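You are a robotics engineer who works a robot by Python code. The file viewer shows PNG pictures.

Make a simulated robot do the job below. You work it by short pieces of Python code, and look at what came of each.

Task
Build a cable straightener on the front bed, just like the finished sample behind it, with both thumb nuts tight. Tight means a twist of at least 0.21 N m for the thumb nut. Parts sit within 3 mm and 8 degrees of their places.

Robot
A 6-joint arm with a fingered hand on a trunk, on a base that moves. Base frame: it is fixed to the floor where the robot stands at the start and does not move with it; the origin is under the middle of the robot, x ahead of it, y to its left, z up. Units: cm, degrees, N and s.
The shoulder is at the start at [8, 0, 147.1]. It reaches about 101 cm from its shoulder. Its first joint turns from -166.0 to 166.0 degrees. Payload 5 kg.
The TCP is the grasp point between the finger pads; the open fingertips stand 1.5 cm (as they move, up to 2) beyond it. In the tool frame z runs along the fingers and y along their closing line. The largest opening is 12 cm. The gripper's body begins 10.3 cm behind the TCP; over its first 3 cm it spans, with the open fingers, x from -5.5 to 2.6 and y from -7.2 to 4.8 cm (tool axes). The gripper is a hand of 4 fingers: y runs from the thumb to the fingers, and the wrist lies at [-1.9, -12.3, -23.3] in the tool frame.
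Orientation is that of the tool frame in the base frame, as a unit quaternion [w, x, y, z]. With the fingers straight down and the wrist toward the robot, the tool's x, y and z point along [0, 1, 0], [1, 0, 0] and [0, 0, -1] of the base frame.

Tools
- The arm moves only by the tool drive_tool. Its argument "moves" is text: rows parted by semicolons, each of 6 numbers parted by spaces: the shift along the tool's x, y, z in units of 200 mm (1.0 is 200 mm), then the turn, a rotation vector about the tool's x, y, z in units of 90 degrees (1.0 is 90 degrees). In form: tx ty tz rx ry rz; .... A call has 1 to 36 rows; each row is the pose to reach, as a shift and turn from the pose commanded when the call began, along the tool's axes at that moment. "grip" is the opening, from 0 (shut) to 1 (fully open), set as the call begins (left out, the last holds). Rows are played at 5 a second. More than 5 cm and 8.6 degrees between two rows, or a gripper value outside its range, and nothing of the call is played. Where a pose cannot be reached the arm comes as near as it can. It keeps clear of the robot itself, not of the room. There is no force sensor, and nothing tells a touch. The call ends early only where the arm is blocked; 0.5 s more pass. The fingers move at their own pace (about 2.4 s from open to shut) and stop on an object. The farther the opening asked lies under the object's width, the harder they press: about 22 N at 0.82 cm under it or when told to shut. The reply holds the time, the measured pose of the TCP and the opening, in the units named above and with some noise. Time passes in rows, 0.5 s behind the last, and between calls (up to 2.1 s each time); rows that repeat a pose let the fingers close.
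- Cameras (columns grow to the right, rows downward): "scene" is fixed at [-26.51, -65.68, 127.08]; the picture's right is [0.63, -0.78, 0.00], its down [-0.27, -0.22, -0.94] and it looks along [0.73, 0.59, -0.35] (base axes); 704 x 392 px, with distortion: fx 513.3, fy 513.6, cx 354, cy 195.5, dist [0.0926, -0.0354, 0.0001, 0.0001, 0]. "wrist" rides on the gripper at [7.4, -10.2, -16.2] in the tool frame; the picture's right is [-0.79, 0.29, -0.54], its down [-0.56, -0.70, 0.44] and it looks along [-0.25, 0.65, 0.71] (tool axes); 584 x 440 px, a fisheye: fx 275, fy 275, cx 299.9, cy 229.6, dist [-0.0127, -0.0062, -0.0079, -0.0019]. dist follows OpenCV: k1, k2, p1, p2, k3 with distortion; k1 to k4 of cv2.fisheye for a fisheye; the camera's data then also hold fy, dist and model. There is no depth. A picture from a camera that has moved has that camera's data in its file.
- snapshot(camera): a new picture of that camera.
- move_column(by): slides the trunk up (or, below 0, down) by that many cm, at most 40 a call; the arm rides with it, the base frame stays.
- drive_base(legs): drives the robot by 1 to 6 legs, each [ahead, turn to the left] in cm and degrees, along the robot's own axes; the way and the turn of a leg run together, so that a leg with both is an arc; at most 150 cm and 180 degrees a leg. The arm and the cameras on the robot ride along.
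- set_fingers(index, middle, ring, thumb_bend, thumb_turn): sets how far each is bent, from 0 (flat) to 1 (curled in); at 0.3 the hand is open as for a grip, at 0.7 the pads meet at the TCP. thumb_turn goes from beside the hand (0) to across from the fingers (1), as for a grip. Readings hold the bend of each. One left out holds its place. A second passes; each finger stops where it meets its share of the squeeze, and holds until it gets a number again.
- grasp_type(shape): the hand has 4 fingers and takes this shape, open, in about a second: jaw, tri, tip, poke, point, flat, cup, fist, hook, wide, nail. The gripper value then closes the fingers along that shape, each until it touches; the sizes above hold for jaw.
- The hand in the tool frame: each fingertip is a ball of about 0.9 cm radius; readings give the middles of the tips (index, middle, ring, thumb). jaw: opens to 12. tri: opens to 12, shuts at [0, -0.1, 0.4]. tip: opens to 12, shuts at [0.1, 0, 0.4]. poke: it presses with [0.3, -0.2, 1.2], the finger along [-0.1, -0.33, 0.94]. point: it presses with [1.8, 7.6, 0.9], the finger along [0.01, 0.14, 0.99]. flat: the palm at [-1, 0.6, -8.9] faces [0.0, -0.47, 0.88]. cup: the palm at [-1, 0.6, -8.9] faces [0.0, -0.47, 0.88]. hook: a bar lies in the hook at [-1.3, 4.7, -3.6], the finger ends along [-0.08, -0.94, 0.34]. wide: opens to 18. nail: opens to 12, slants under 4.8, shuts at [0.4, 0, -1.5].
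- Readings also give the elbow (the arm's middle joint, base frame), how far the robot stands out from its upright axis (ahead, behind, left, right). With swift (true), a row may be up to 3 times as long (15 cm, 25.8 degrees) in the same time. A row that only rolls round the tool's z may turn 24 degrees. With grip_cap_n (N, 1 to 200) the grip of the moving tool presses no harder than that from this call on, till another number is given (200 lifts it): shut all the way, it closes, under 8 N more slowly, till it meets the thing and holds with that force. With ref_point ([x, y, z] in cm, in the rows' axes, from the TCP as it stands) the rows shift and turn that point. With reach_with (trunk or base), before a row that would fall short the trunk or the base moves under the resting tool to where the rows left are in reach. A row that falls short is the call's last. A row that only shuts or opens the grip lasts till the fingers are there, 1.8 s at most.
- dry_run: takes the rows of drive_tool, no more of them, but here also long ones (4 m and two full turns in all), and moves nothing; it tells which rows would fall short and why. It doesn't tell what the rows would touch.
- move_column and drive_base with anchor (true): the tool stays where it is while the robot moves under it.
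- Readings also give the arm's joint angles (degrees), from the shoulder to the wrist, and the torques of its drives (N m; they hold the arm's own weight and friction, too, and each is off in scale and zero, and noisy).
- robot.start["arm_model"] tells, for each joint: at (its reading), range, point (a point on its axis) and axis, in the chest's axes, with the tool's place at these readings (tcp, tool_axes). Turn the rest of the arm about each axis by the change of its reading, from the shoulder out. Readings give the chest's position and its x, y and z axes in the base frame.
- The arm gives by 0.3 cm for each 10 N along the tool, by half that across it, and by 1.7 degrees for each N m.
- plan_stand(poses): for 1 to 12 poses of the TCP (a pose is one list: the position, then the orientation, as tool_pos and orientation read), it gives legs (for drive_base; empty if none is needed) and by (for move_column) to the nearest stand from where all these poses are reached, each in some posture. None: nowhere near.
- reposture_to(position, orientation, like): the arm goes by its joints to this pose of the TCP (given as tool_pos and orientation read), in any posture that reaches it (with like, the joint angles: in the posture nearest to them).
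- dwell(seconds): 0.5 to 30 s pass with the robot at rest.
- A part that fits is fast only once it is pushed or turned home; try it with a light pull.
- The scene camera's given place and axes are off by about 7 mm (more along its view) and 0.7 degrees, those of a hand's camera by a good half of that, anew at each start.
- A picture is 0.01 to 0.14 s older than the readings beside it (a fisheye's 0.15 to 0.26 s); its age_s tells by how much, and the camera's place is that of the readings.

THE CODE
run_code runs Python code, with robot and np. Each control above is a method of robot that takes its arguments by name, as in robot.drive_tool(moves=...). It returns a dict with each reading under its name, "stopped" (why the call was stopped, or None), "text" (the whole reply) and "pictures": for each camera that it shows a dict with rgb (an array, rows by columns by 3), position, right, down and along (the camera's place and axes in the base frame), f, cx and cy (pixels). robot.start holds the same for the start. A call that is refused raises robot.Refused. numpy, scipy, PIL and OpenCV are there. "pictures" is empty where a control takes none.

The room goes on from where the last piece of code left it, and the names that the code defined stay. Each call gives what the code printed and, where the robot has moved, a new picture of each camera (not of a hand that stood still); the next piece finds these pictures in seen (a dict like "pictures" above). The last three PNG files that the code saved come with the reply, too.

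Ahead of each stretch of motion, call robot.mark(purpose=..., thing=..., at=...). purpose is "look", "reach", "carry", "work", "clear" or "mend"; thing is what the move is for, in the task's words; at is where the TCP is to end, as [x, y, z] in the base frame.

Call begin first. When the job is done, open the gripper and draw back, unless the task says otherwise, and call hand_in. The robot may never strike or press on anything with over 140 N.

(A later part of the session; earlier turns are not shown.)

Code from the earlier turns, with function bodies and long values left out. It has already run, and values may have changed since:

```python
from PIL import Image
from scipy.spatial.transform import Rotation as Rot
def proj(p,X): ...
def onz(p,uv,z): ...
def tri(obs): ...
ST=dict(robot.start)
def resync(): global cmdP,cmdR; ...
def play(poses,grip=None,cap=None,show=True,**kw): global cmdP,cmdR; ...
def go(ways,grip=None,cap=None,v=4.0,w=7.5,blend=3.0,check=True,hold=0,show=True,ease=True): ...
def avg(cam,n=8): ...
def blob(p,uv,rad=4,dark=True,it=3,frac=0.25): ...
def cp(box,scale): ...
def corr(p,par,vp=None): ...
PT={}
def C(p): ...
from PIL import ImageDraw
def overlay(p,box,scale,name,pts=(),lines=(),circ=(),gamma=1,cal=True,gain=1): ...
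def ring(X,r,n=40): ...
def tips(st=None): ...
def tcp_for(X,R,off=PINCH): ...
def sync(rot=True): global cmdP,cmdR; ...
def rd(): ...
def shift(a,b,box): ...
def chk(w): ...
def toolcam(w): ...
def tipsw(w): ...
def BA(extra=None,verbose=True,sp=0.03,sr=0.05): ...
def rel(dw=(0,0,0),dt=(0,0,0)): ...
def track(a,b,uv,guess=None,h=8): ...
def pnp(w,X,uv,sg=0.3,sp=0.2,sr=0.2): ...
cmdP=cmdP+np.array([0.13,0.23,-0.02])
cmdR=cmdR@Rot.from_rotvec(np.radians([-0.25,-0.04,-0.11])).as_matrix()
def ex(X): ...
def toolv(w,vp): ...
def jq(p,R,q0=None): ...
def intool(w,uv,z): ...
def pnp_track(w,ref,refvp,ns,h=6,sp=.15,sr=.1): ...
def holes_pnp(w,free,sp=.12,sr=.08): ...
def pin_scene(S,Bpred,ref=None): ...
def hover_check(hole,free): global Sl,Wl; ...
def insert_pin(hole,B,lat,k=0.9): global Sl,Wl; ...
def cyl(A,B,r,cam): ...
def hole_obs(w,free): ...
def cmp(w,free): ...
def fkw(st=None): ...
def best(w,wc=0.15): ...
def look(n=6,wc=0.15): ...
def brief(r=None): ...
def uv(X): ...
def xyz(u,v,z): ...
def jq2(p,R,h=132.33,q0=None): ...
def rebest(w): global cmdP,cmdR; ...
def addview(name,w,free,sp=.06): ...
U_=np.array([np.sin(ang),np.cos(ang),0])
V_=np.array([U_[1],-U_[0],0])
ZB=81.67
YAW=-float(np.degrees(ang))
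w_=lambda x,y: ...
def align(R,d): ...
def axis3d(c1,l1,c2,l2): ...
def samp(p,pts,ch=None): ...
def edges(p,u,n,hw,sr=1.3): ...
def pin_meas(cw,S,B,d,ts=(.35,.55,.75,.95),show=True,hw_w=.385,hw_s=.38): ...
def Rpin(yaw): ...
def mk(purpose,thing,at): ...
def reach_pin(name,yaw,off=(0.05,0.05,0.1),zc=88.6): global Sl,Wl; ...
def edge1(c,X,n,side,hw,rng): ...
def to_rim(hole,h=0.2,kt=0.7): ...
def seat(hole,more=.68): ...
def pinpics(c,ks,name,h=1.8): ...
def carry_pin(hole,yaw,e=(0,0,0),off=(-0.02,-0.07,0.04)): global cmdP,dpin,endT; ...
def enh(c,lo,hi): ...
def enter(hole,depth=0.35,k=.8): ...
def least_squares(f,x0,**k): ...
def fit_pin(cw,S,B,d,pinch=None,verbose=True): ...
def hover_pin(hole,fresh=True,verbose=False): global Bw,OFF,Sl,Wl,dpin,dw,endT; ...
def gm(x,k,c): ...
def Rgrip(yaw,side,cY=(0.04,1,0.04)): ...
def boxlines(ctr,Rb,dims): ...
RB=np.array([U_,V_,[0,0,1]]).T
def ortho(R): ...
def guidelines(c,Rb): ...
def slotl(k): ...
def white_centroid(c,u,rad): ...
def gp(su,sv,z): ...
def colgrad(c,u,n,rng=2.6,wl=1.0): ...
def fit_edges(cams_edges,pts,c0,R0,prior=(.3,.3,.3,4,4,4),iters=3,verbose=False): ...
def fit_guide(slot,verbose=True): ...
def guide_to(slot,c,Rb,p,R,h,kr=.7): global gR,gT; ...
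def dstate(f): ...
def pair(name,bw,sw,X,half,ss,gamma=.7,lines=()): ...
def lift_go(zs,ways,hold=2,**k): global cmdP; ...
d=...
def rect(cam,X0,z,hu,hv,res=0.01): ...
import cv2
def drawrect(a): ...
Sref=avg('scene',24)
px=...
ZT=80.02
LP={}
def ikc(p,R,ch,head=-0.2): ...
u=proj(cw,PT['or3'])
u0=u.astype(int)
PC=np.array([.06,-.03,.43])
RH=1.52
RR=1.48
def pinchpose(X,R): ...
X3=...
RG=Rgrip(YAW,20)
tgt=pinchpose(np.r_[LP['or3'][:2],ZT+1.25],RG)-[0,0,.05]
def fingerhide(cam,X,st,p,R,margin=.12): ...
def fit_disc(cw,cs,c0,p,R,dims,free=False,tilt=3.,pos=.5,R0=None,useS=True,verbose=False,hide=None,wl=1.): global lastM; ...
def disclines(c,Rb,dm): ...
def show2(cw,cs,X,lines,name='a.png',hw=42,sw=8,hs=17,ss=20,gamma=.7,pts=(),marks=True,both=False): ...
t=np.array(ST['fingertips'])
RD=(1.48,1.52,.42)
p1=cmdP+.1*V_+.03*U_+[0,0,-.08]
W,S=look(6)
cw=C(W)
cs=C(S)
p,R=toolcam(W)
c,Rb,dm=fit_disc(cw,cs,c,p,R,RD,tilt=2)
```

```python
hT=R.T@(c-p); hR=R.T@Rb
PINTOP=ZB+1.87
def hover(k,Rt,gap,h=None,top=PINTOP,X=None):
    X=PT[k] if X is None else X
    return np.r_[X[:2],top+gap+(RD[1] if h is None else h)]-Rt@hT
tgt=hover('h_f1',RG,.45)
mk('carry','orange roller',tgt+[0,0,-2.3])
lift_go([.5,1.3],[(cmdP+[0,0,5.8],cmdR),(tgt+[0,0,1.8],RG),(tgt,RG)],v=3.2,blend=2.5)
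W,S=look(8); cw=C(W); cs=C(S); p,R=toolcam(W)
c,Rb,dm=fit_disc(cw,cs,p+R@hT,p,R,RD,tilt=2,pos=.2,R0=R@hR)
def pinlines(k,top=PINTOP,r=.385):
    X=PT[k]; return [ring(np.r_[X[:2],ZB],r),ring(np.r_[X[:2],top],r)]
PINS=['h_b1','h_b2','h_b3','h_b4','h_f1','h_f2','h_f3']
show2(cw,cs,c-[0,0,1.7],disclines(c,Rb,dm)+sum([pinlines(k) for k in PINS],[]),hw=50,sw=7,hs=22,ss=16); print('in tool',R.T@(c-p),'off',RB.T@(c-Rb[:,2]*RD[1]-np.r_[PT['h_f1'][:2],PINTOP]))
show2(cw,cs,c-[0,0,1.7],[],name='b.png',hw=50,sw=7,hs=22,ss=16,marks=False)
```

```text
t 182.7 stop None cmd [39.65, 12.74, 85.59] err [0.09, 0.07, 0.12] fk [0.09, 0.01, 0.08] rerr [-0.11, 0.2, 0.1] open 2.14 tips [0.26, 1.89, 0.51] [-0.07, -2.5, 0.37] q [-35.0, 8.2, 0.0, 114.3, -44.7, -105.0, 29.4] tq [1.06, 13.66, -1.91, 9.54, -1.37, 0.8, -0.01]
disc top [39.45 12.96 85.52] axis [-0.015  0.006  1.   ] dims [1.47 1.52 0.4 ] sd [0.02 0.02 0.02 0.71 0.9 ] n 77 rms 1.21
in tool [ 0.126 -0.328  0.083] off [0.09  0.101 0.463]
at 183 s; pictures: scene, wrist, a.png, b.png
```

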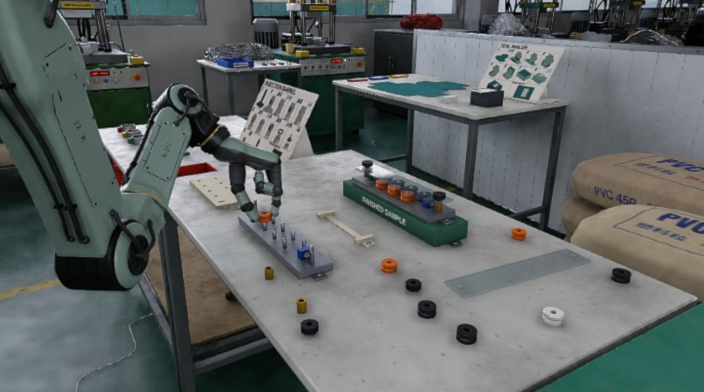

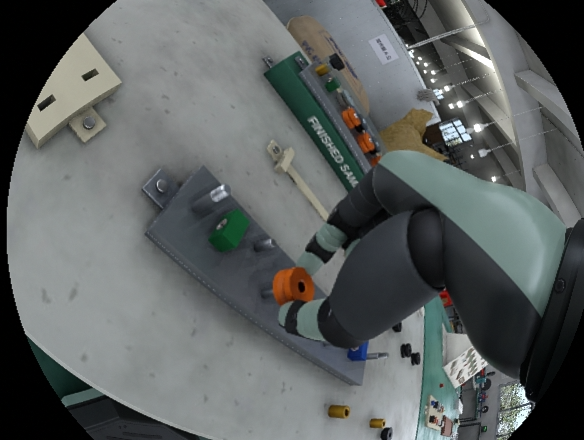

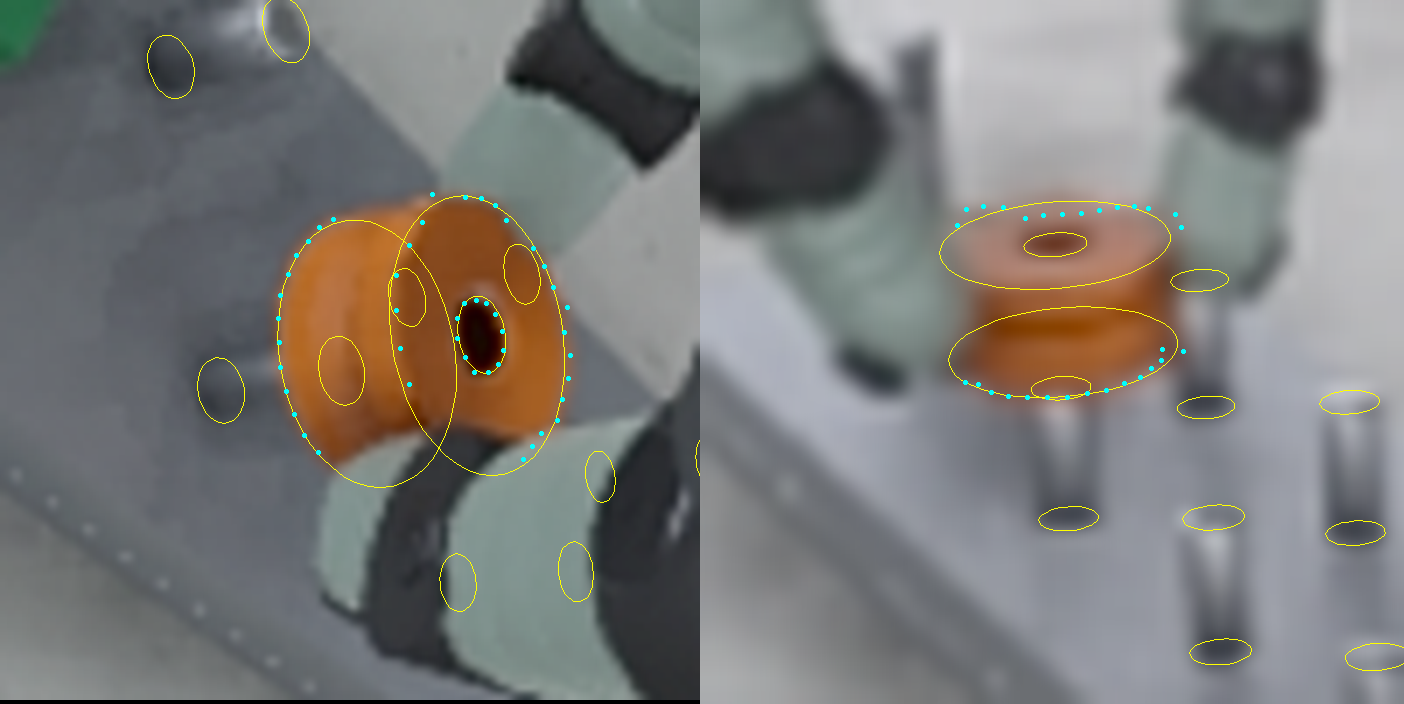

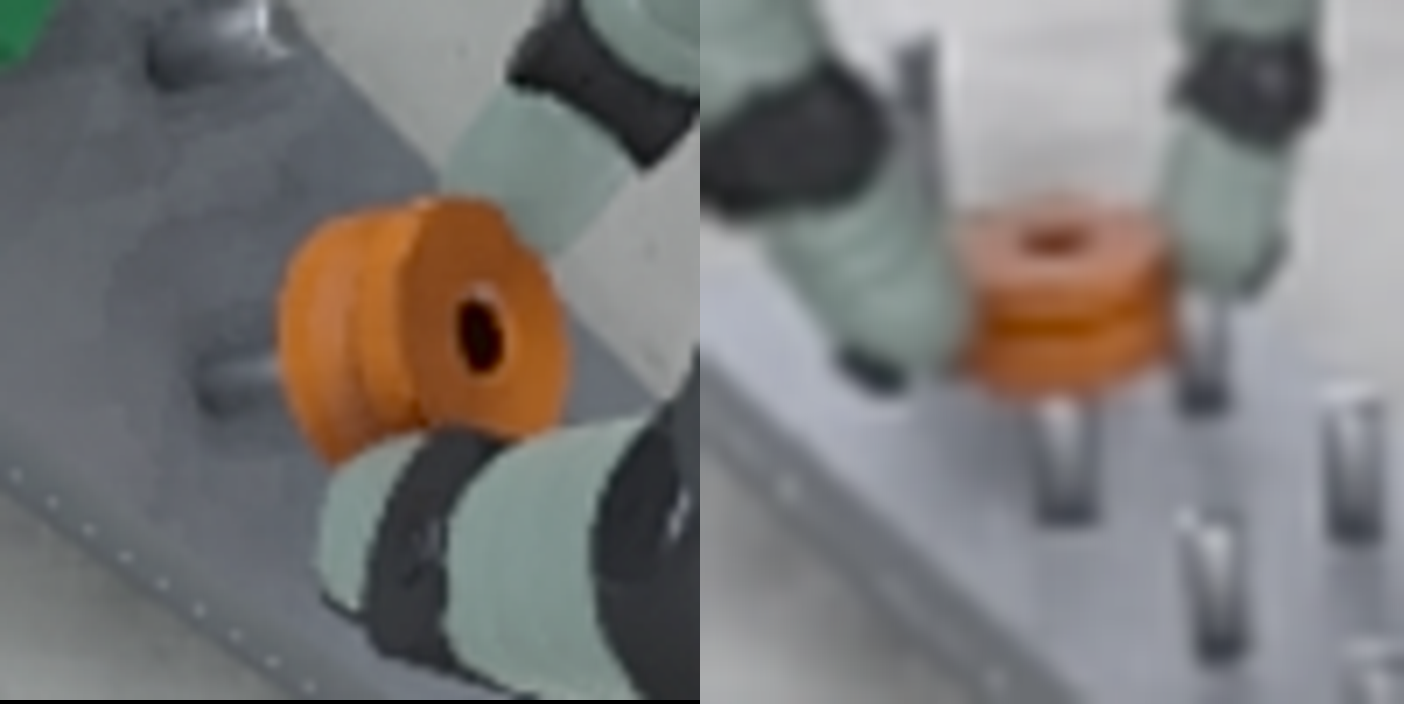

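```python
def stretch(cam,box,scale,name,lines=(),lo=1,hi=99):
    a=cam['rgbf'][box[1]:box[3],box[0]:box[2]]; l,h=np.percentile(a,[lo,hi]); q=dict(cam); q['rgb']=np.clip((cam['rgbf']-l)/(h-l)*255,0,255).astype(np.uint8)
    return overlay(q,box,scale,name,lines=lines,cal=False,gamma=.8)
def pinsil(cam,X,z0,z1,r):
    v=np.r_[X[:2]-cam['position'][:2],0]; v/=np.linalg.norm(v); n=np.array([-v[1],v[0],0])
    return [np.array([np.r_[X[:2],z]+s*r*n for z in np.linspace(z0,z1,5)]) for s in (1,-1)]
ims=[]
for k,top,r,hh in (('h_f1',PINTOP,.385,(12,10,8,10)),('h_b1',PINTOP,.385,(12,14,28,12)),('studLb',85.39,.4,(12,24,46,12))):
    u=proj(cw,np.r_[PT[k][:2],ZB]).astype(int); box=(u[0]-hh[0],u[1]-hh[1],u[0]+hh[2],u[1]+hh[3])
    ims.append(stretch(cw,box,13,'a.png',lines=pinlines(k,top,r)+pinsil(cw,PT[k],ZB,top,r)))
im=Image.new('RGB',(sum(i.width for i in ims),max(i.height for i in ims))); x=0
for i in ims: im.paste(i,(x,0)); x+=i.width
im.save('a.png')
```

```text
at 183 s; pictures: a.png
```

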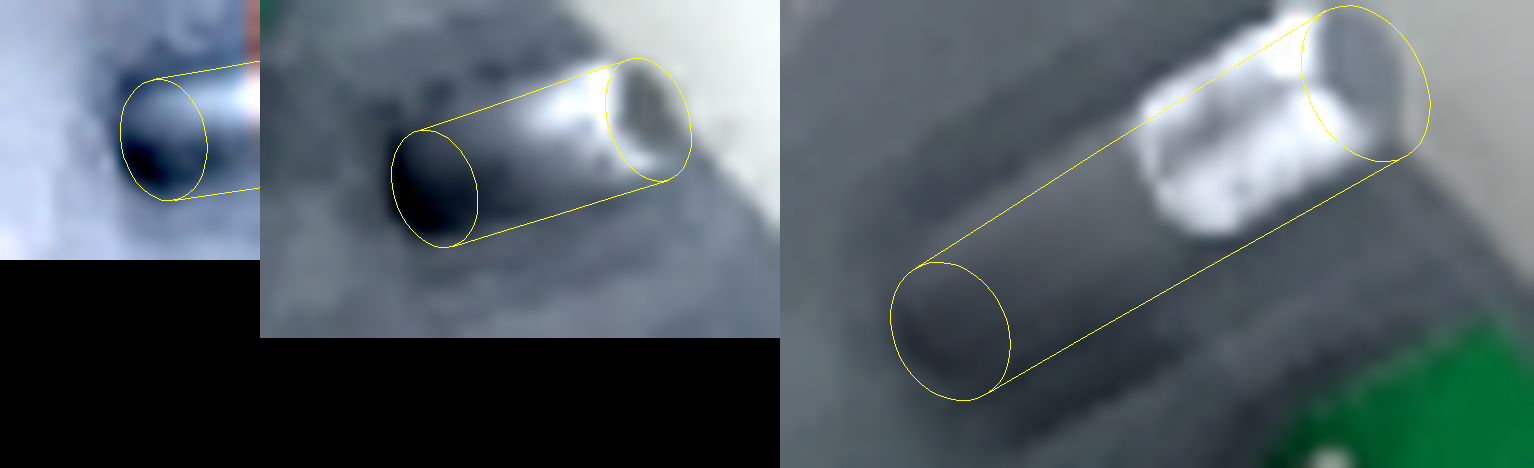

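```python
hT=R.T@(c-p)
p1=cmdP-.08*U_-.08*V_
dstate(lambda:play([(p1+[0,0,-z],cmdR) for z in (.1,.25,.45,.65,.85,1.0,1.0)]))
W,S=pair('a.png',(250,240,334,324),7,PT['h_f1']+[0,0,2],20,15)
```

```text
t 184.2 stop None cmd [39.54, 12.69, 84.59] err [0.09, 0.1, 0.26] fk [0.06, 0.04, 0.16] rerr [-0.13, 0.19, 0.04] open 2.14 tips [0.26, 1.89, 0.51] [-0.07, -2.5, 0.37] q [-35.1, 7.5, 0.0, 113.5, -44.5, -104.0, 30.5] tq [1.32, 12.18, -2.31, 9.66, -1.43, 0.96, 0.04]
tips moved [[0.0, 0.0, 0.0], [0.0, 0.0, 0.0]] dtq [ 0.26 -1.48 -0.4   0.12 -0.06  0.16  0.05]
at 184 s; pictures: scene, wrist, a.png
```

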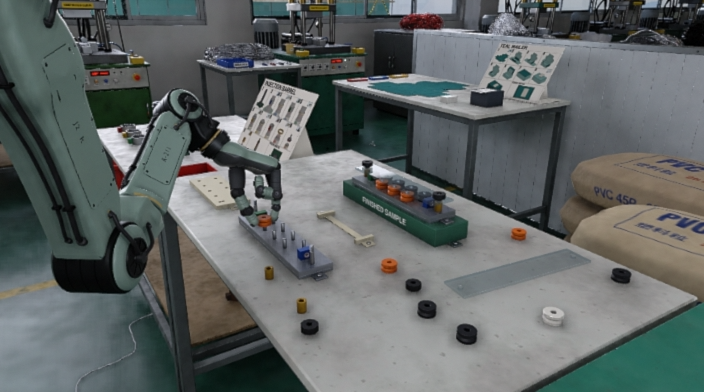

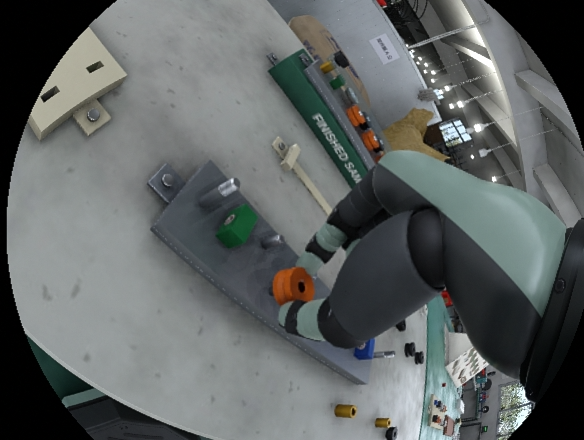

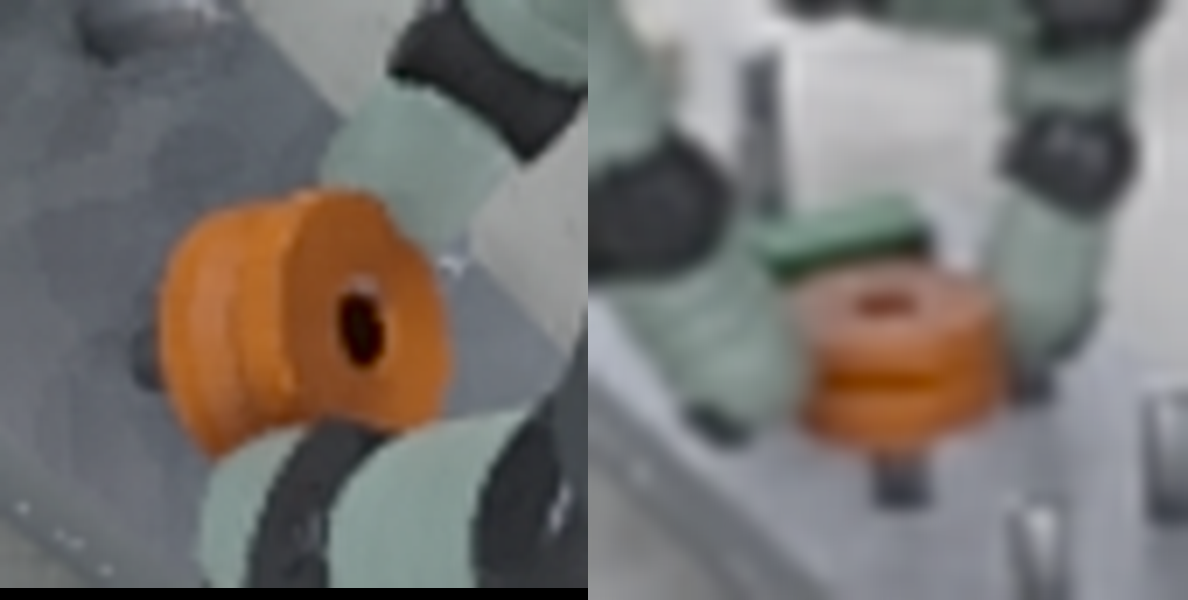

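```python
p0=cmdP.copy()
dstate(lambda:play([(p0+[0,0,-z],cmdR) for z in (.35,.7,1.0,1.25,1.42,1.45)]))
W,S=look(6); cw=C(W); cs=C(S); p,R=toolcam(W)
c,Rb,dm=fit_disc(cw,cs,p+R@hT,p,R,RD,tilt=2,pos=.2)
show2(cw,cs,c-[0,0,.7],disclines(c,Rb,dm)); print('in tool',R.T@(c-p),'off',RB.T@(c-Rb[:,2]*RD[1]-np.r_[PT['h_f1'][:2],ZB]))
```

```text
t 185.5 stop None cmd [39.54, 12.69, 83.14] err [0.11, 0.06, 0.26] fk [0.07, 0.05, 0.17] rerr [-0.13, 0.19, 0.04] open 2.14 tips [0.26, 1.89, 0.51] [-0.07, -2.5, 0.37] q [-35.1, 6.7, 0.0, 111.9, -44.1, -102.3, 32.3] tq [1.16, 11.15, -1.71, 9.12, -1.2, 0.84, 0.01]
tips moved [[0.0, 0.0, 0.0], [0.0, 0.0, 0.0]] dtq [-0.16 -1.03  0.6  -0.54  0.23 -0.12 -0.03]
disc top [39.28 12.99 83.27] axis [-0.025 -0.017  1.   ] dims [1.49 1.52 0.43] sd [0.02 0.03 0.02 0.63 0.93] n 78 rms 1.35
in tool [ 0.108 -0.417 -0.009] off [ 0.106 -0.072  0.077]
at 186 s; pictures: scene, wrist, a.png
```

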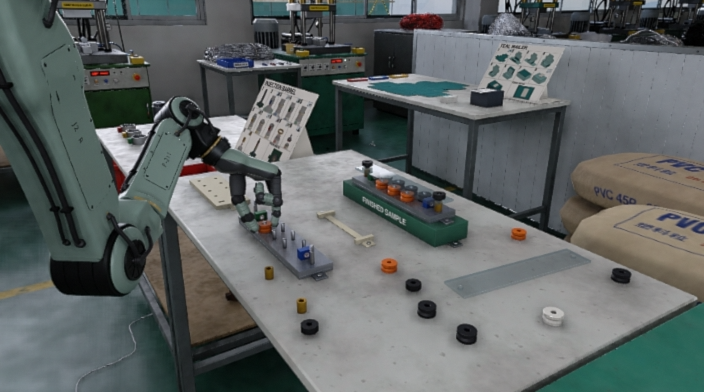

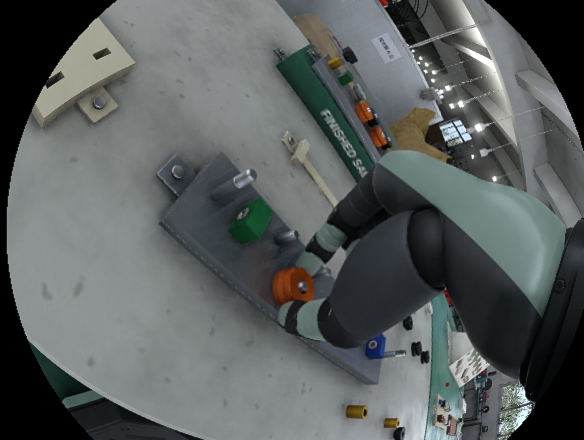

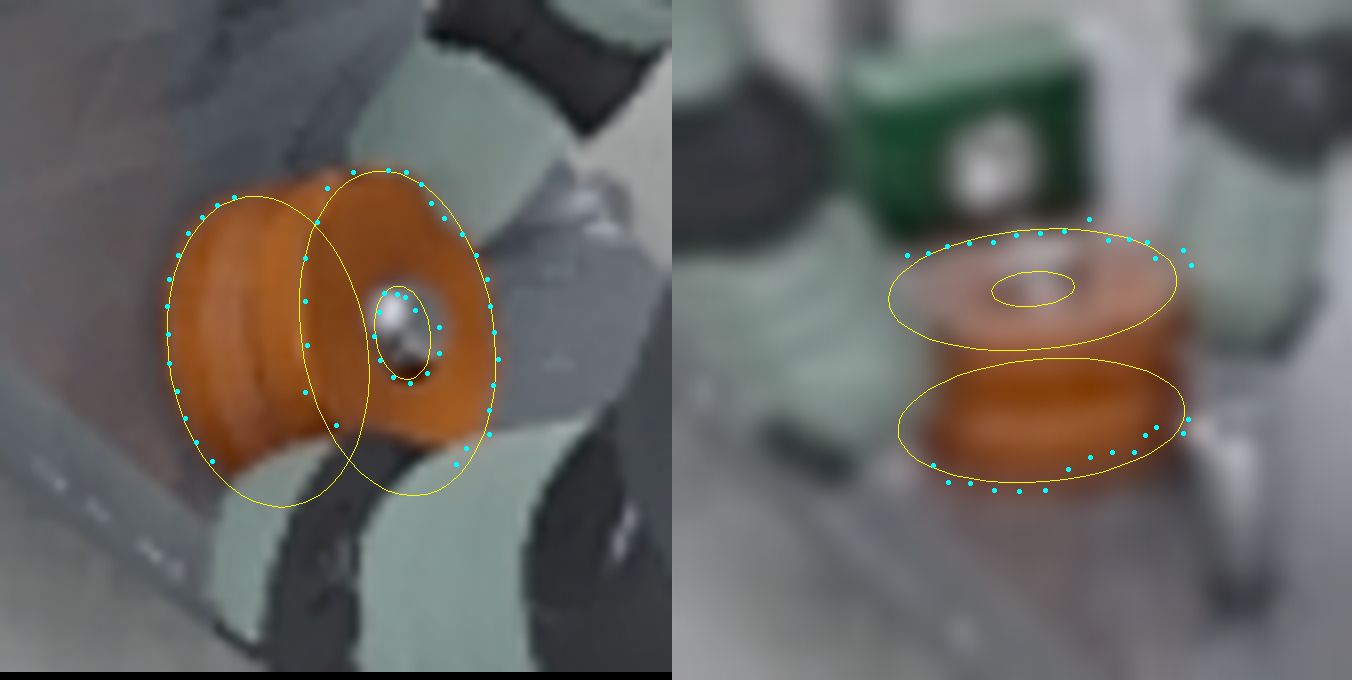

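```python
def release(thing,grip=.37,n=3,dz=.03):
    mk('clear',thing,cmdP+[0,0,5]); play([(cmdP+[0,0,dz],cmdR)]*n,grip=grip,show=False)
def reach(thing,X,Rt,zb=1.25,above=2.2,zc=88.6,grip=None,via=()):
    tgt=pinchpose(np.r_[X[:2],ZT+zb],Rt); mk('reach',thing,tgt)
    go([(np.r_[cmdP[:2],zc],cmdR)]+list(via)+[(np.r_[tgt[:2],min(zc,tgt[2]+above+3)],Rt),(tgt+[0,0,above],Rt)],hold=2,v=4.5,blend=2.5,grip=grip)
def seedisc(c0,dims,pos=.5,tilt=.1,wl=1.,R0=None,n=6,dz=.7,**k):
    global W,S,cw,cs,p,R,c,Rb,dm
    W,S=look(n); cw=C(W); cs=C(S); p,R=toolcam(W)
    c,Rb,dm=fit_disc(cw,cs,c0(p,R) if callable(c0) else c0,p,R,dims,tilt=tilt,pos=pos,wl=wl,R0=R0,**k)
    show2(cw,cs,c-[0,0,dz],disclines(c,Rb,dm)); print('in tool',(R.T@(c-p)).round(2))
RT=Rgrip(YAW-10,20)
release('orange roller')
reach('white roller',LP['white'],RT)
seedisc(LP['white'],RD)
```

```text
t 191.5 stop None cmd [47.81, -44.32, 83.9] err [-0.19, 0.01, 0.11] fk [-0.04, 0.01, 0.1] rerr [0.04, 0.04, -0.05] open 4.6 tips [0.01, 3.2, 0.48] [-0.08, -3.14, 0.28] q [36.6, 25.3, 0.0, 86.1, -11.8, -69.0, -13.4] tq [0.63, 19.87, -1.56, 11.11, -0.52, 1.54, 0.08]
disc top [ 47.94 -44.33  81.59] axis [0. 0. 1.] dims [1.48 1.52 0.42] sd [0.08 0.07 0.08 0.1  0.1 ] n 17 rms 0.57
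in tool [0.9  0.08 2.22]
at 192 s; pictures: scene, wrist, a.png
```

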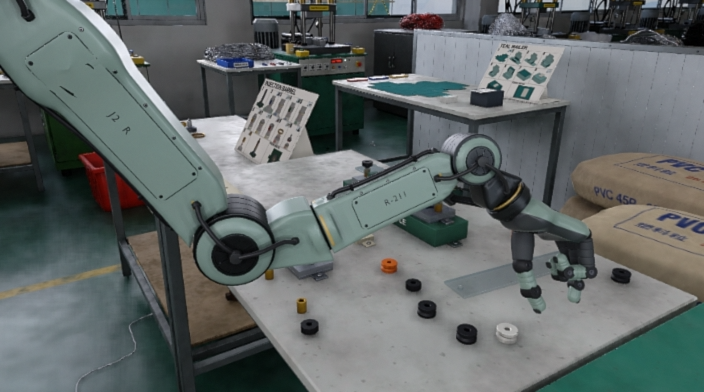

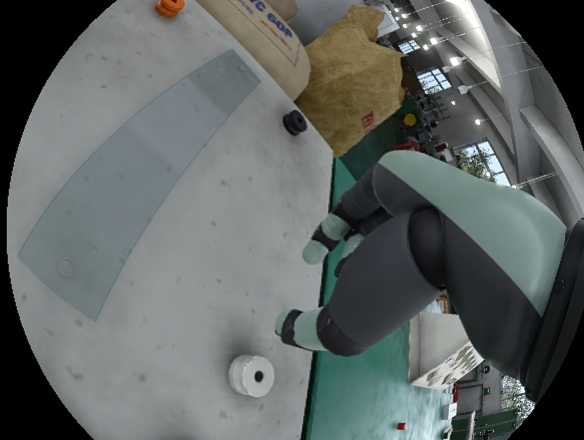

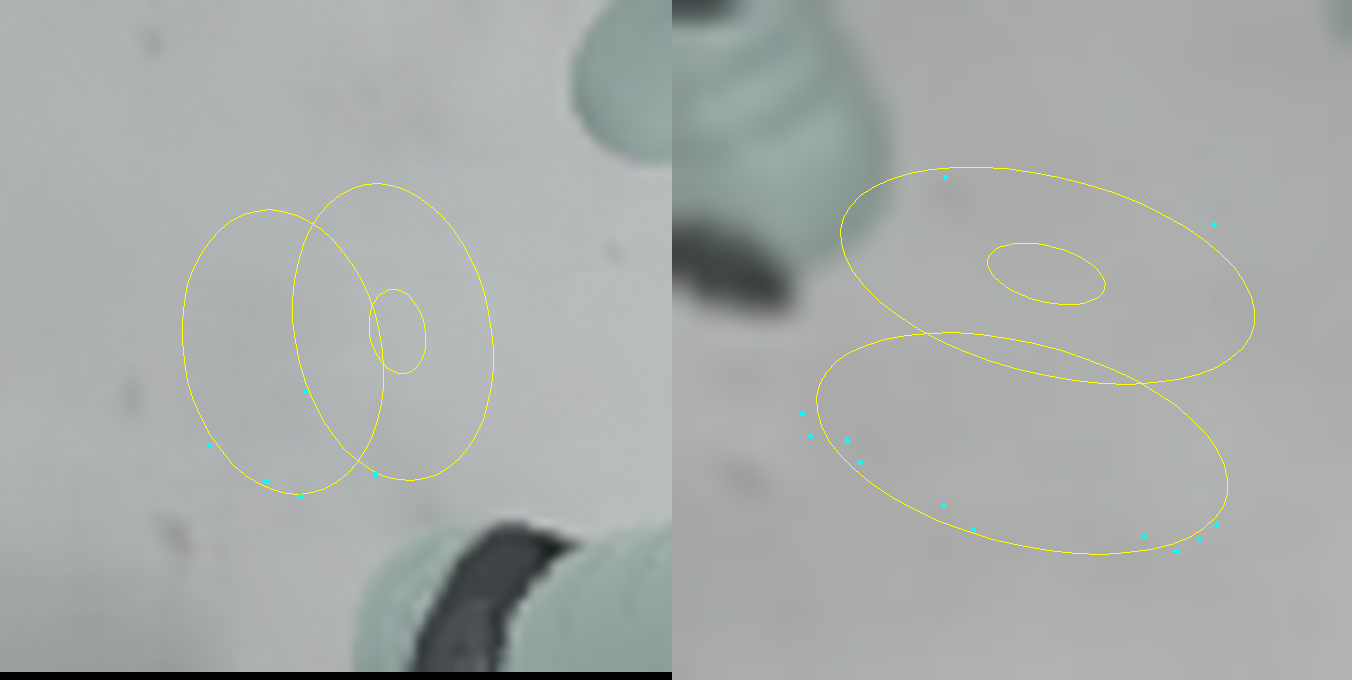

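```python
bw=blob(W,(258.5,377),rad=7); bs=blob(S,(507,329),rad=2.6)
Xn=tri([(cw,bw),(cs,bs)]); print(bw,bs,Xn, 'moved by',Xn-LP['white'])
seedisc(np.r_[Xn[:2],81.56],RD)
for k,u in px.items():
    if k in('white','or3'): continue
    print(k,(blob(S,u,rad=2.6)-blob(Sref,u,rad=2.6)).round(2))
d=np.abs(S['rgbf']-Sref['rgbf']).mean(2)
Image.fromarray(np.clip(d*4,0,255).astype(np.uint8)).resize((1408,784)).save('b.png')
print('lowest commanded z on the way',cmdP[2])
```

```text
Traceback (most recent call last):
  File "code104", line 2, in <module>
    Xn=tri([(cw,bw),(cs,bs)]); print(bw,bs,Xn, 'moved by',Xn-LP['white'])
                                                          ~~^~~~~~~~~~~~
ValueError: setting an array element with a sequence. The requested array has an inhomogeneous shape after 1 dimensions. The detected shape was (2,) + inhomogeneous part.
at 192 s; pictures: none, as the robot has not moved
```

```python
Xn=tri([(cw,bw),(cs,bs)])[0]; print(bw,bs,Xn, 'moved by',Xn-LP['white'])
seedisc(np.r_[Xn[:2],81.56],RD)
for k,u in px.items():
    if k in('white','or3'): continue
    print(k,(blob(S,u,rad=2.6)-blob(Sref,u,rad=2.6)).round(2))
d=np.abs(S['rgbf']-Sref['rgbf']).mean(2)
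Image.fromarray(np.clip(d*4,0,255).astype(np.uint8)).resize((1408,784)).save('b.png')
print('lowest commanded z on the way',cmdP[2])
```

```text
[258.374 376.056] [506.701 328.56 ] [ 40.63  -40.92   81.175] moved by [-7.124  3.473 -0.395]
disc top [ 40.44 -41.06  81.27] axis [ 0. -0.  1.] dims [1.43 1.51 0.53] sd [0.01 0.02 0.02 0.1  0.1 ] n 83 rms 1.81
in tool [ 0.04 -8.06  2.43]
or1 [-0.1  -0.04]
or2 [0.8  2.13]
bk1 [-0.03 -0.  ]
bk2 [-0.04  0.06]
bk3 [0.07 0.02]
nut1 [-0.05 -0.05]
nut2 [-0.07 -0.05]
lowest commanded z on the way 83.89567854808716
at 192 s; pictures: a.png, b.png
```

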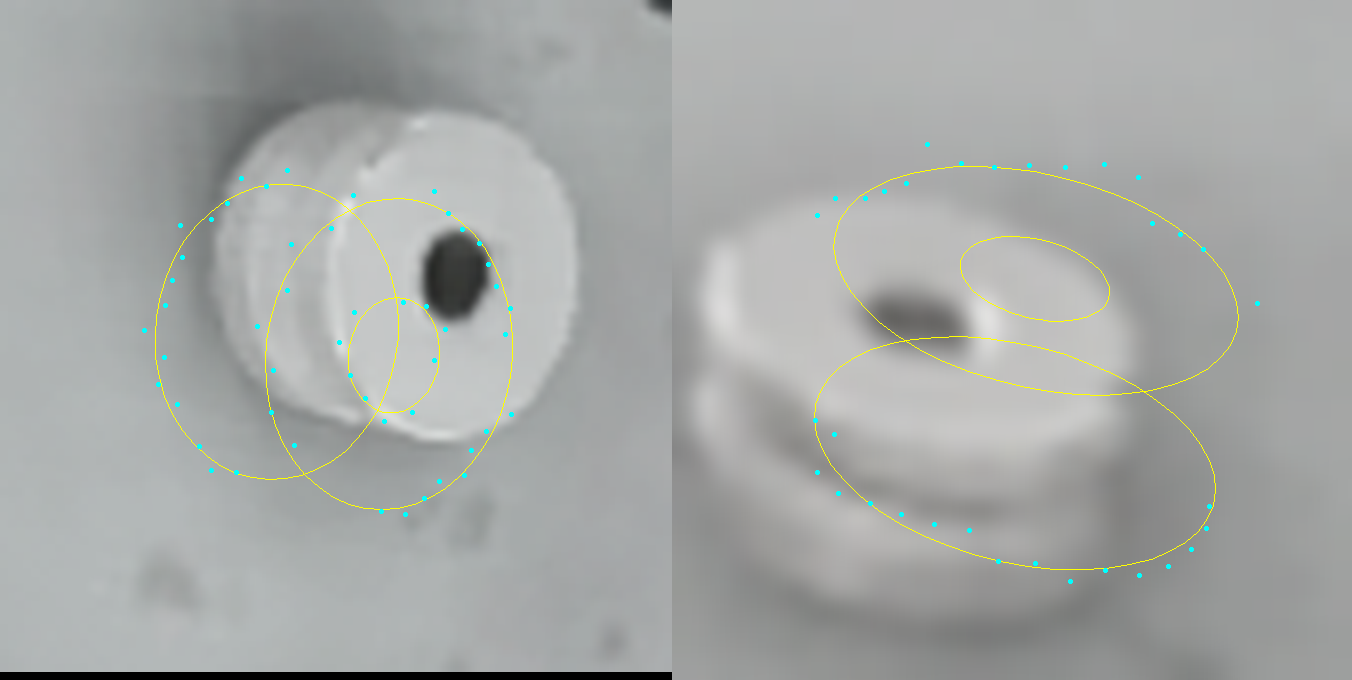

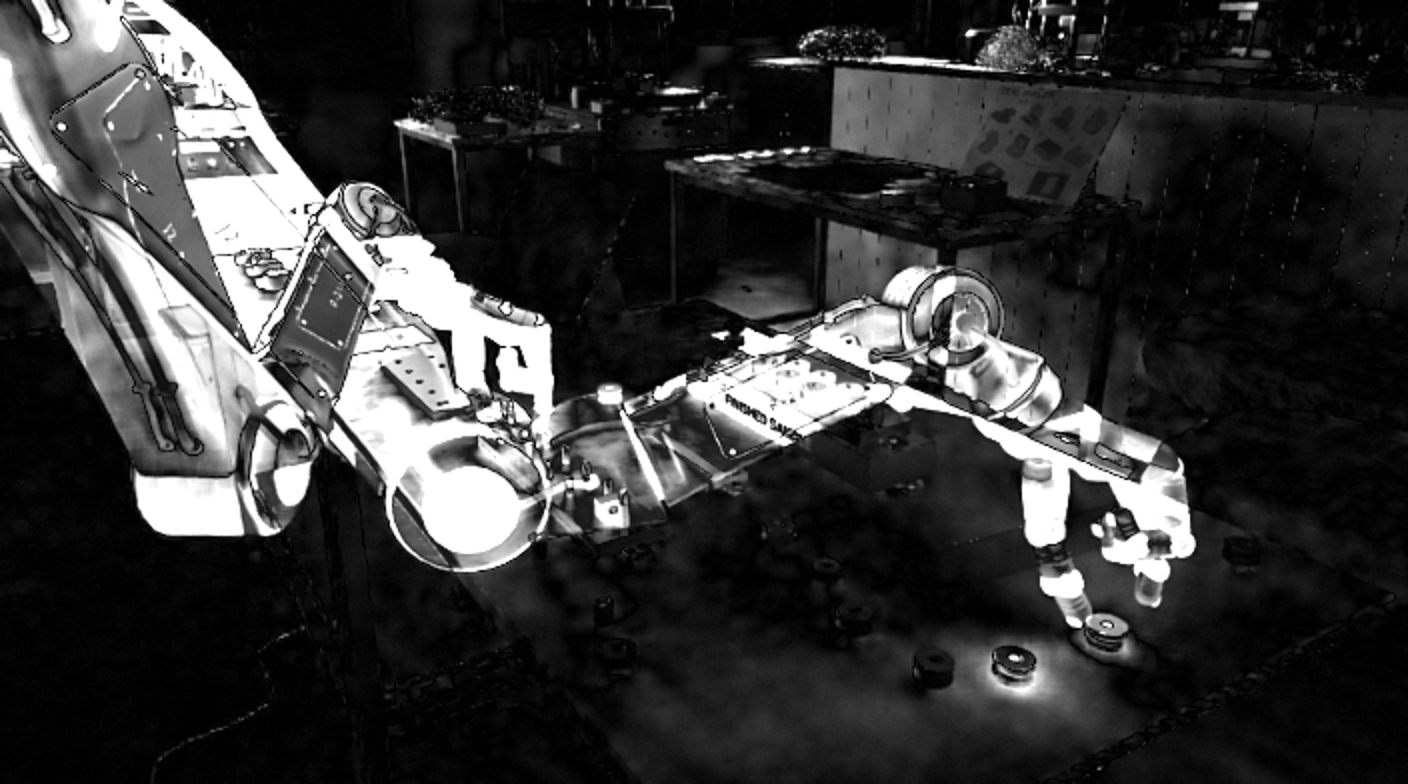

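```python
def findbore(cam,u,rad,search):
    g=cv2.GaussianBlur(cam['rgbf'].mean(2),(0,0),rad/2.5); x,y=np.round(u).astype(int); a=g[y-search:y+search+1,x-search:x+search+1]
    j,i=np.unravel_index(a.argmin(),a.shape); return blob(cam,(x-search+i,y-search+j),rad=rad)
for i in range(2):
    W,S=look(6); cw=C(W); cs=C(S)
    bw=findbore(W,(262,368),7,14); bs=findbore(S,(501,330),2.6,6); Xn=tri([(cw,bw),(cs,bs)]); print(bw,bs,Xn)
Xn=Xn[0]
seedisc(np.r_[Xn[:2],81.56],RD,pos=.2)
```

```text
[258.374 376.097] [506.706 328.56 ] (array([ 40.628, -40.92 ,  81.176]), [array([-10.1,   7.4]), array([ 5.5, -2.5])])
[258.374 376.097] [506.701 328.56 ] (array([ 40.628, -40.92 ,  81.176]), [array([-10.1,   7.4]), array([ 5.5, -2.5])])
disc top [ 40.45 -41.06  81.29] axis [-0. -0.  1.] dims [1.4  1.51 0.53] sd [0.01 0.02 0.02 0.1  0.1 ] n 85 rms 1.86
in tool [ 0.03 -8.05  2.42]
at 192 s; pictures: a.png
```

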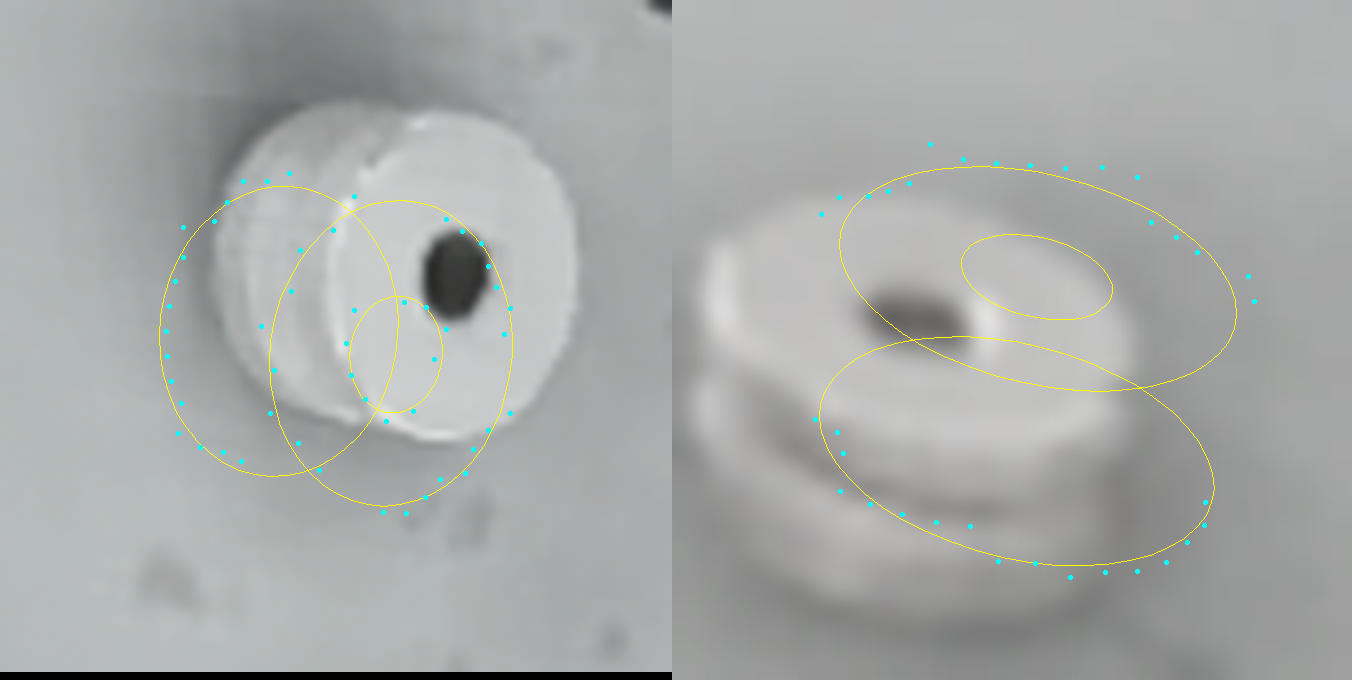

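```python
a=onz(cw,bw,81.56); b=onz(cs,bs,81.56); print('wrist',a,'scene',b,'start',LP['white'], [robot.snapshot(camera=k)['pictures'][k].get('age_s') for k in('wrist','scene')])
tgt=pinchpose(np.r_[b[:2],ZT+1.25],RT); mk('reach','white roller',tgt)
go([(tgt+[0,0,2.2],RT)],hold=3,v=3.5)
W,S=look(6); cw=C(W); cs=C(S)
bw=findbore(W,proj(cw,b),7,14); bs=findbore(S,proj(cs,b),2.6,3); print(onz(cw,bw,81.56),onz(cs,bs,81.56))
seedisc(onz(cw,bw,81.56),RD,pos=.2)
```

```text
wrist [ 41.13  -41.553  81.56 ] scene [ 38.94  -40.756  81.56 ] start [ 47.754 -44.393  81.57 ] [0.189, 0.044]
t 193.4 stop None cmd [38.99, -40.68, 83.9] err [-0.06, -0.06, 0.03] fk [-0.07, -0.06, 0.04] rerr [-0.03, 0.15, -0.13] open 4.6 tips [0.01, 3.2, 0.48] [-0.08, -3.14, 0.28] q [39.7, 13.0, 0.0, 104.7, -9.3, -74.7, -17.5] tq [1.15, 16.33, -2.05, 10.58, -0.42, 1.43, -0.02]
[ 38.732 -40.574  81.56 ] [ 38.931 -40.715  81.56 ]
disc top [ 38.76 -40.57  81.62] axis [-0.  0.  1.] dims [1.48 1.5  0.42] sd [0.01 0.02 0.02 0.1  0.1 ] n 86 rms 1.33
in tool [ 0.83 -0.34  2.14]
at 193 s; pictures: scene, wrist, a.png
```

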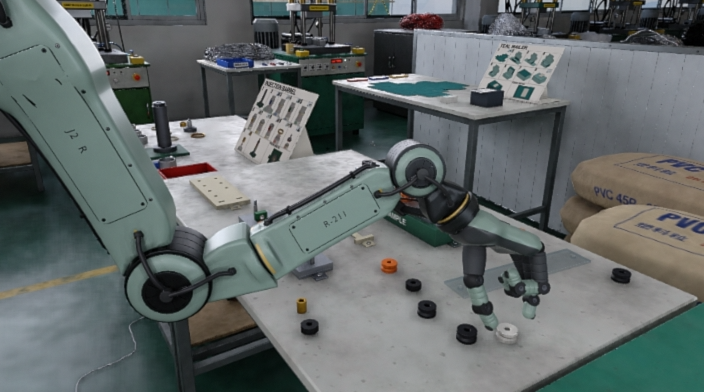

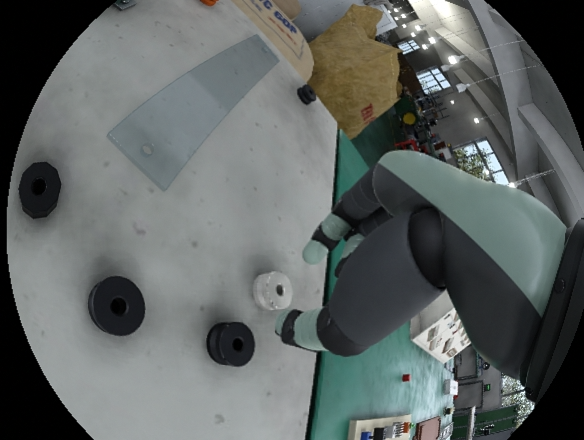

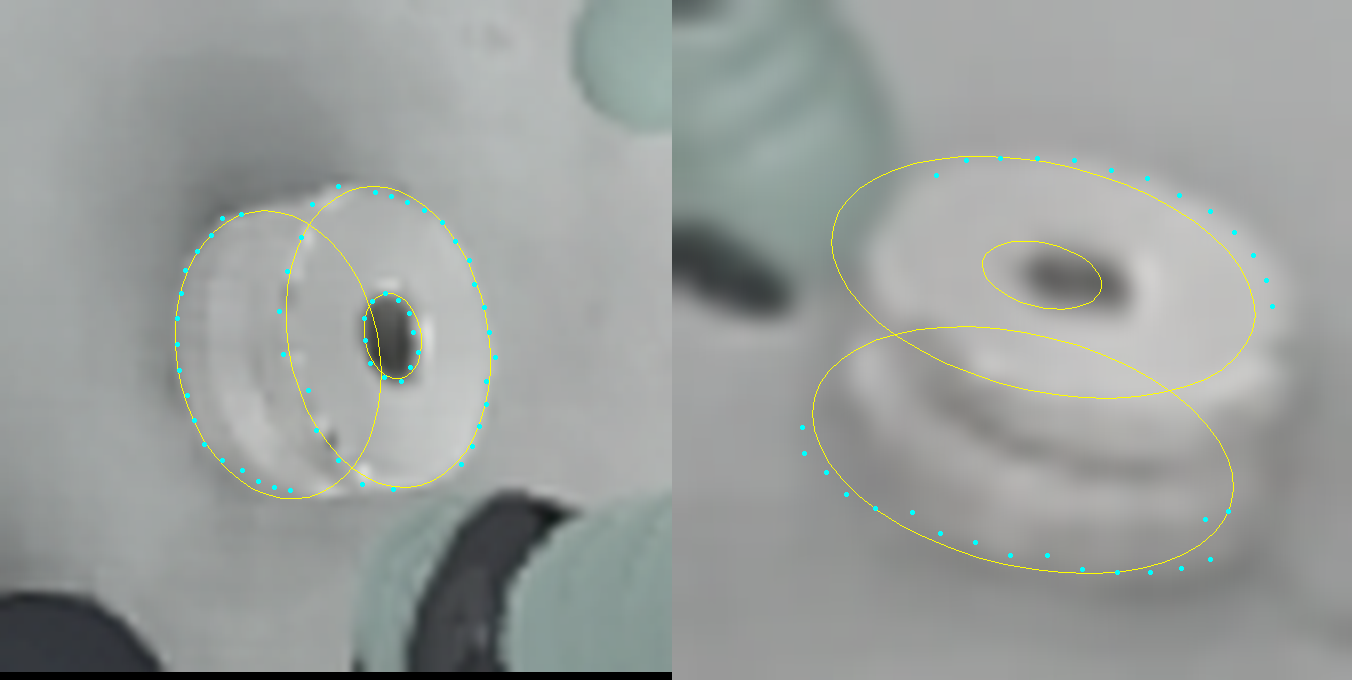

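```python
KEEP={'white':(W,S)}
for k,u,rad,h in (('bk1',(118.5,306),9,81.56),('bk2',(237,344),7,81.56),('nut1',(37.5,187),8,81.12)):
    b_=findbore(W,u,rad,4); X=onz(cw,b_,h); print(k,b_.round(1),X.round(2),(X-LP[k]).round(2))
Rp=Rgrip(-14,20)
tgt=pinchpose(np.r_[c[:2],ZT+1.25],Rp)-(p-cmdP)*[1,1,0]-[0,0,.1]
mk('reach','white roller',tgt)
go([(tgt+[0,0,1.6],Rp),(tgt,Rp)],hold=2,v=1.2,w=7,blend=.5)
seedisc(c,RD,pos=.2,useS=False); print('off',(c-p-R@PC).round(2))
```

```text
bk1 [117.8 306.1] [ 36.5  -28.33  81.56] [-0.15  0.13 -0.01]
bk2 [237.2 344.4] [ 34.71 -36.21  81.56] [-0.13  0.15 -0.01]
nut1 [ 38.4 186.7] [ 41.44 -22.66  81.12] [-0.52 -0.16  0.  ]
t 195.1 stop None cmd [38.85, -40.44, 81.6] err [-0.03, -0.05, 0.25] fk [0.04, -0.04, 0.11] rerr [0.06, -0.08, 0.13] open 4.6 tips [0.01, 3.2, 0.48] [-0.08, -3.14, 0.28] q [44.1, 11.3, 0.0, 103.1, 4.1, -70.7, -34.9] tq [0.41, 14.56, -2.03, 10.82, -0.07, 1.26, 0.04]
disc top [ 38.82 -40.64  81.59] axis [-0.  0.  1.] dims [1.49 1.49 0.42] sd [0.05 0.11 0.09 0.1  0.1 ] n 55 rms 0.93
in tool [-0.13 -0.03  0.17]
off [-0.04 -0.08  0.3 ]
at 195 s; pictures: scene, wrist, a.png
```

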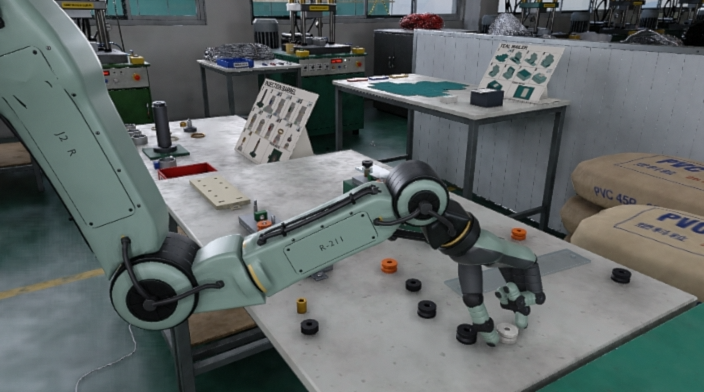

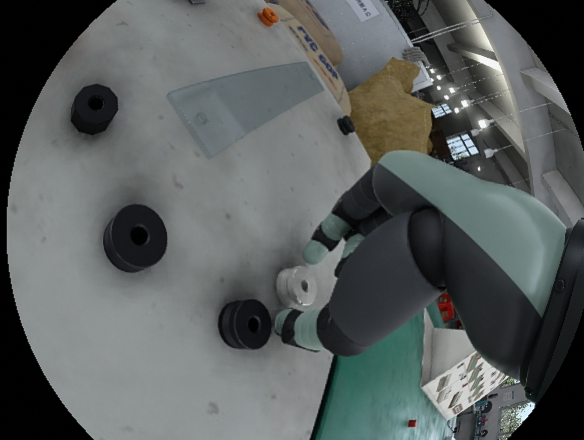

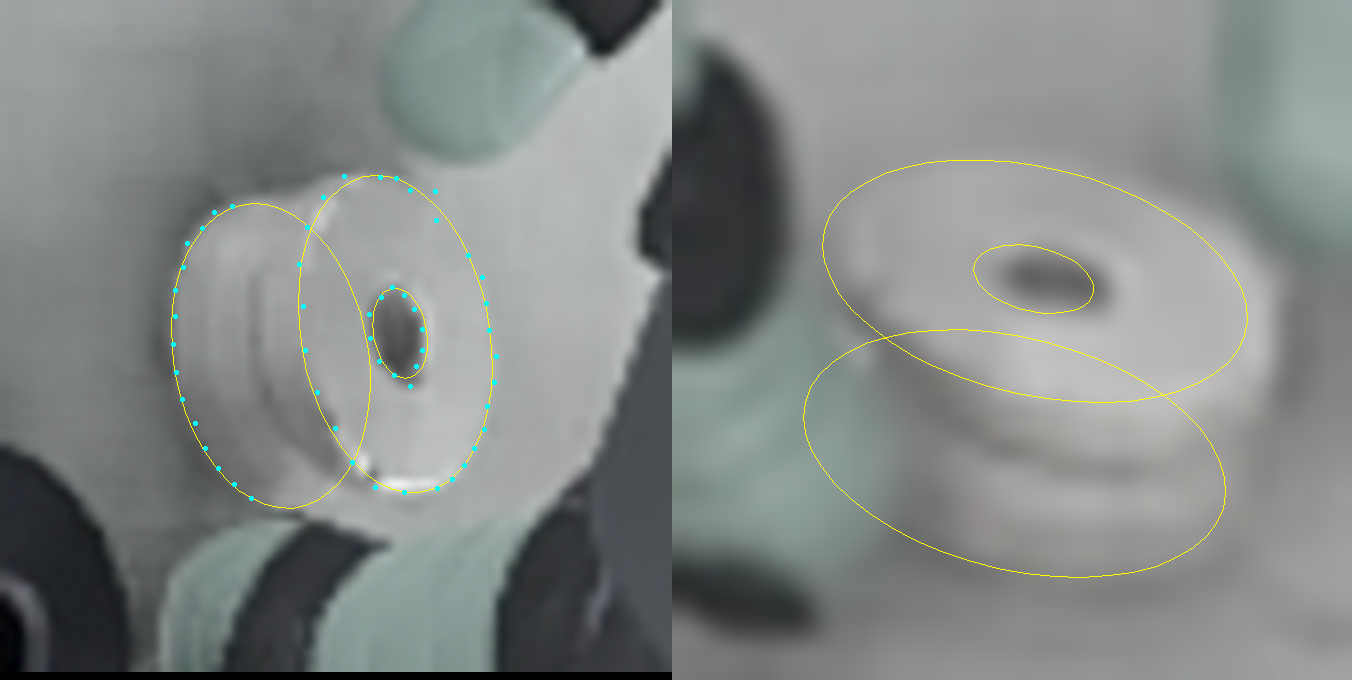

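```python
KEEP['white2']=(W,S)
def pinch(d=(0,0,0),cap=7,n=7):
    play([(cmdP+np.array(d),cmdR)]*n,grip=0,cap=cap)
pinch((-.03,-.06,0))
seedisc(c,RD,pos=.3,tilt=2,useS=False)
hT=R.T@(c-p); hR=R.T@Rb
```

```text
t 197.7 stop None cmd [38.82, -40.5, 81.6] err [-0.0, -0.01, 0.22] fk [0.14, 0.02, 0.13] rerr [0.17, -0.0, 0.18] open 2.74 tips [0.12, 1.89, 0.35] [0.03, -2.55, 0.29] q [44.1, 11.3, 0.0, 103.1, 4.2, -70.6, -34.9] tq [1.25, 14.98, -1.89, 11.0, 0.07, 1.45, -0.03]
disc top [ 38.64 -40.58  81.6 ] axis [-0.032  0.004  0.999] dims [1.49 1.52 0.41] sd [0.06 0.12 0.1  0.71 1.11] n 44 rms 0.87
in tool [-0.12 -0.25  0.15]
at 198 s; pictures: scene, wrist, a.png
```

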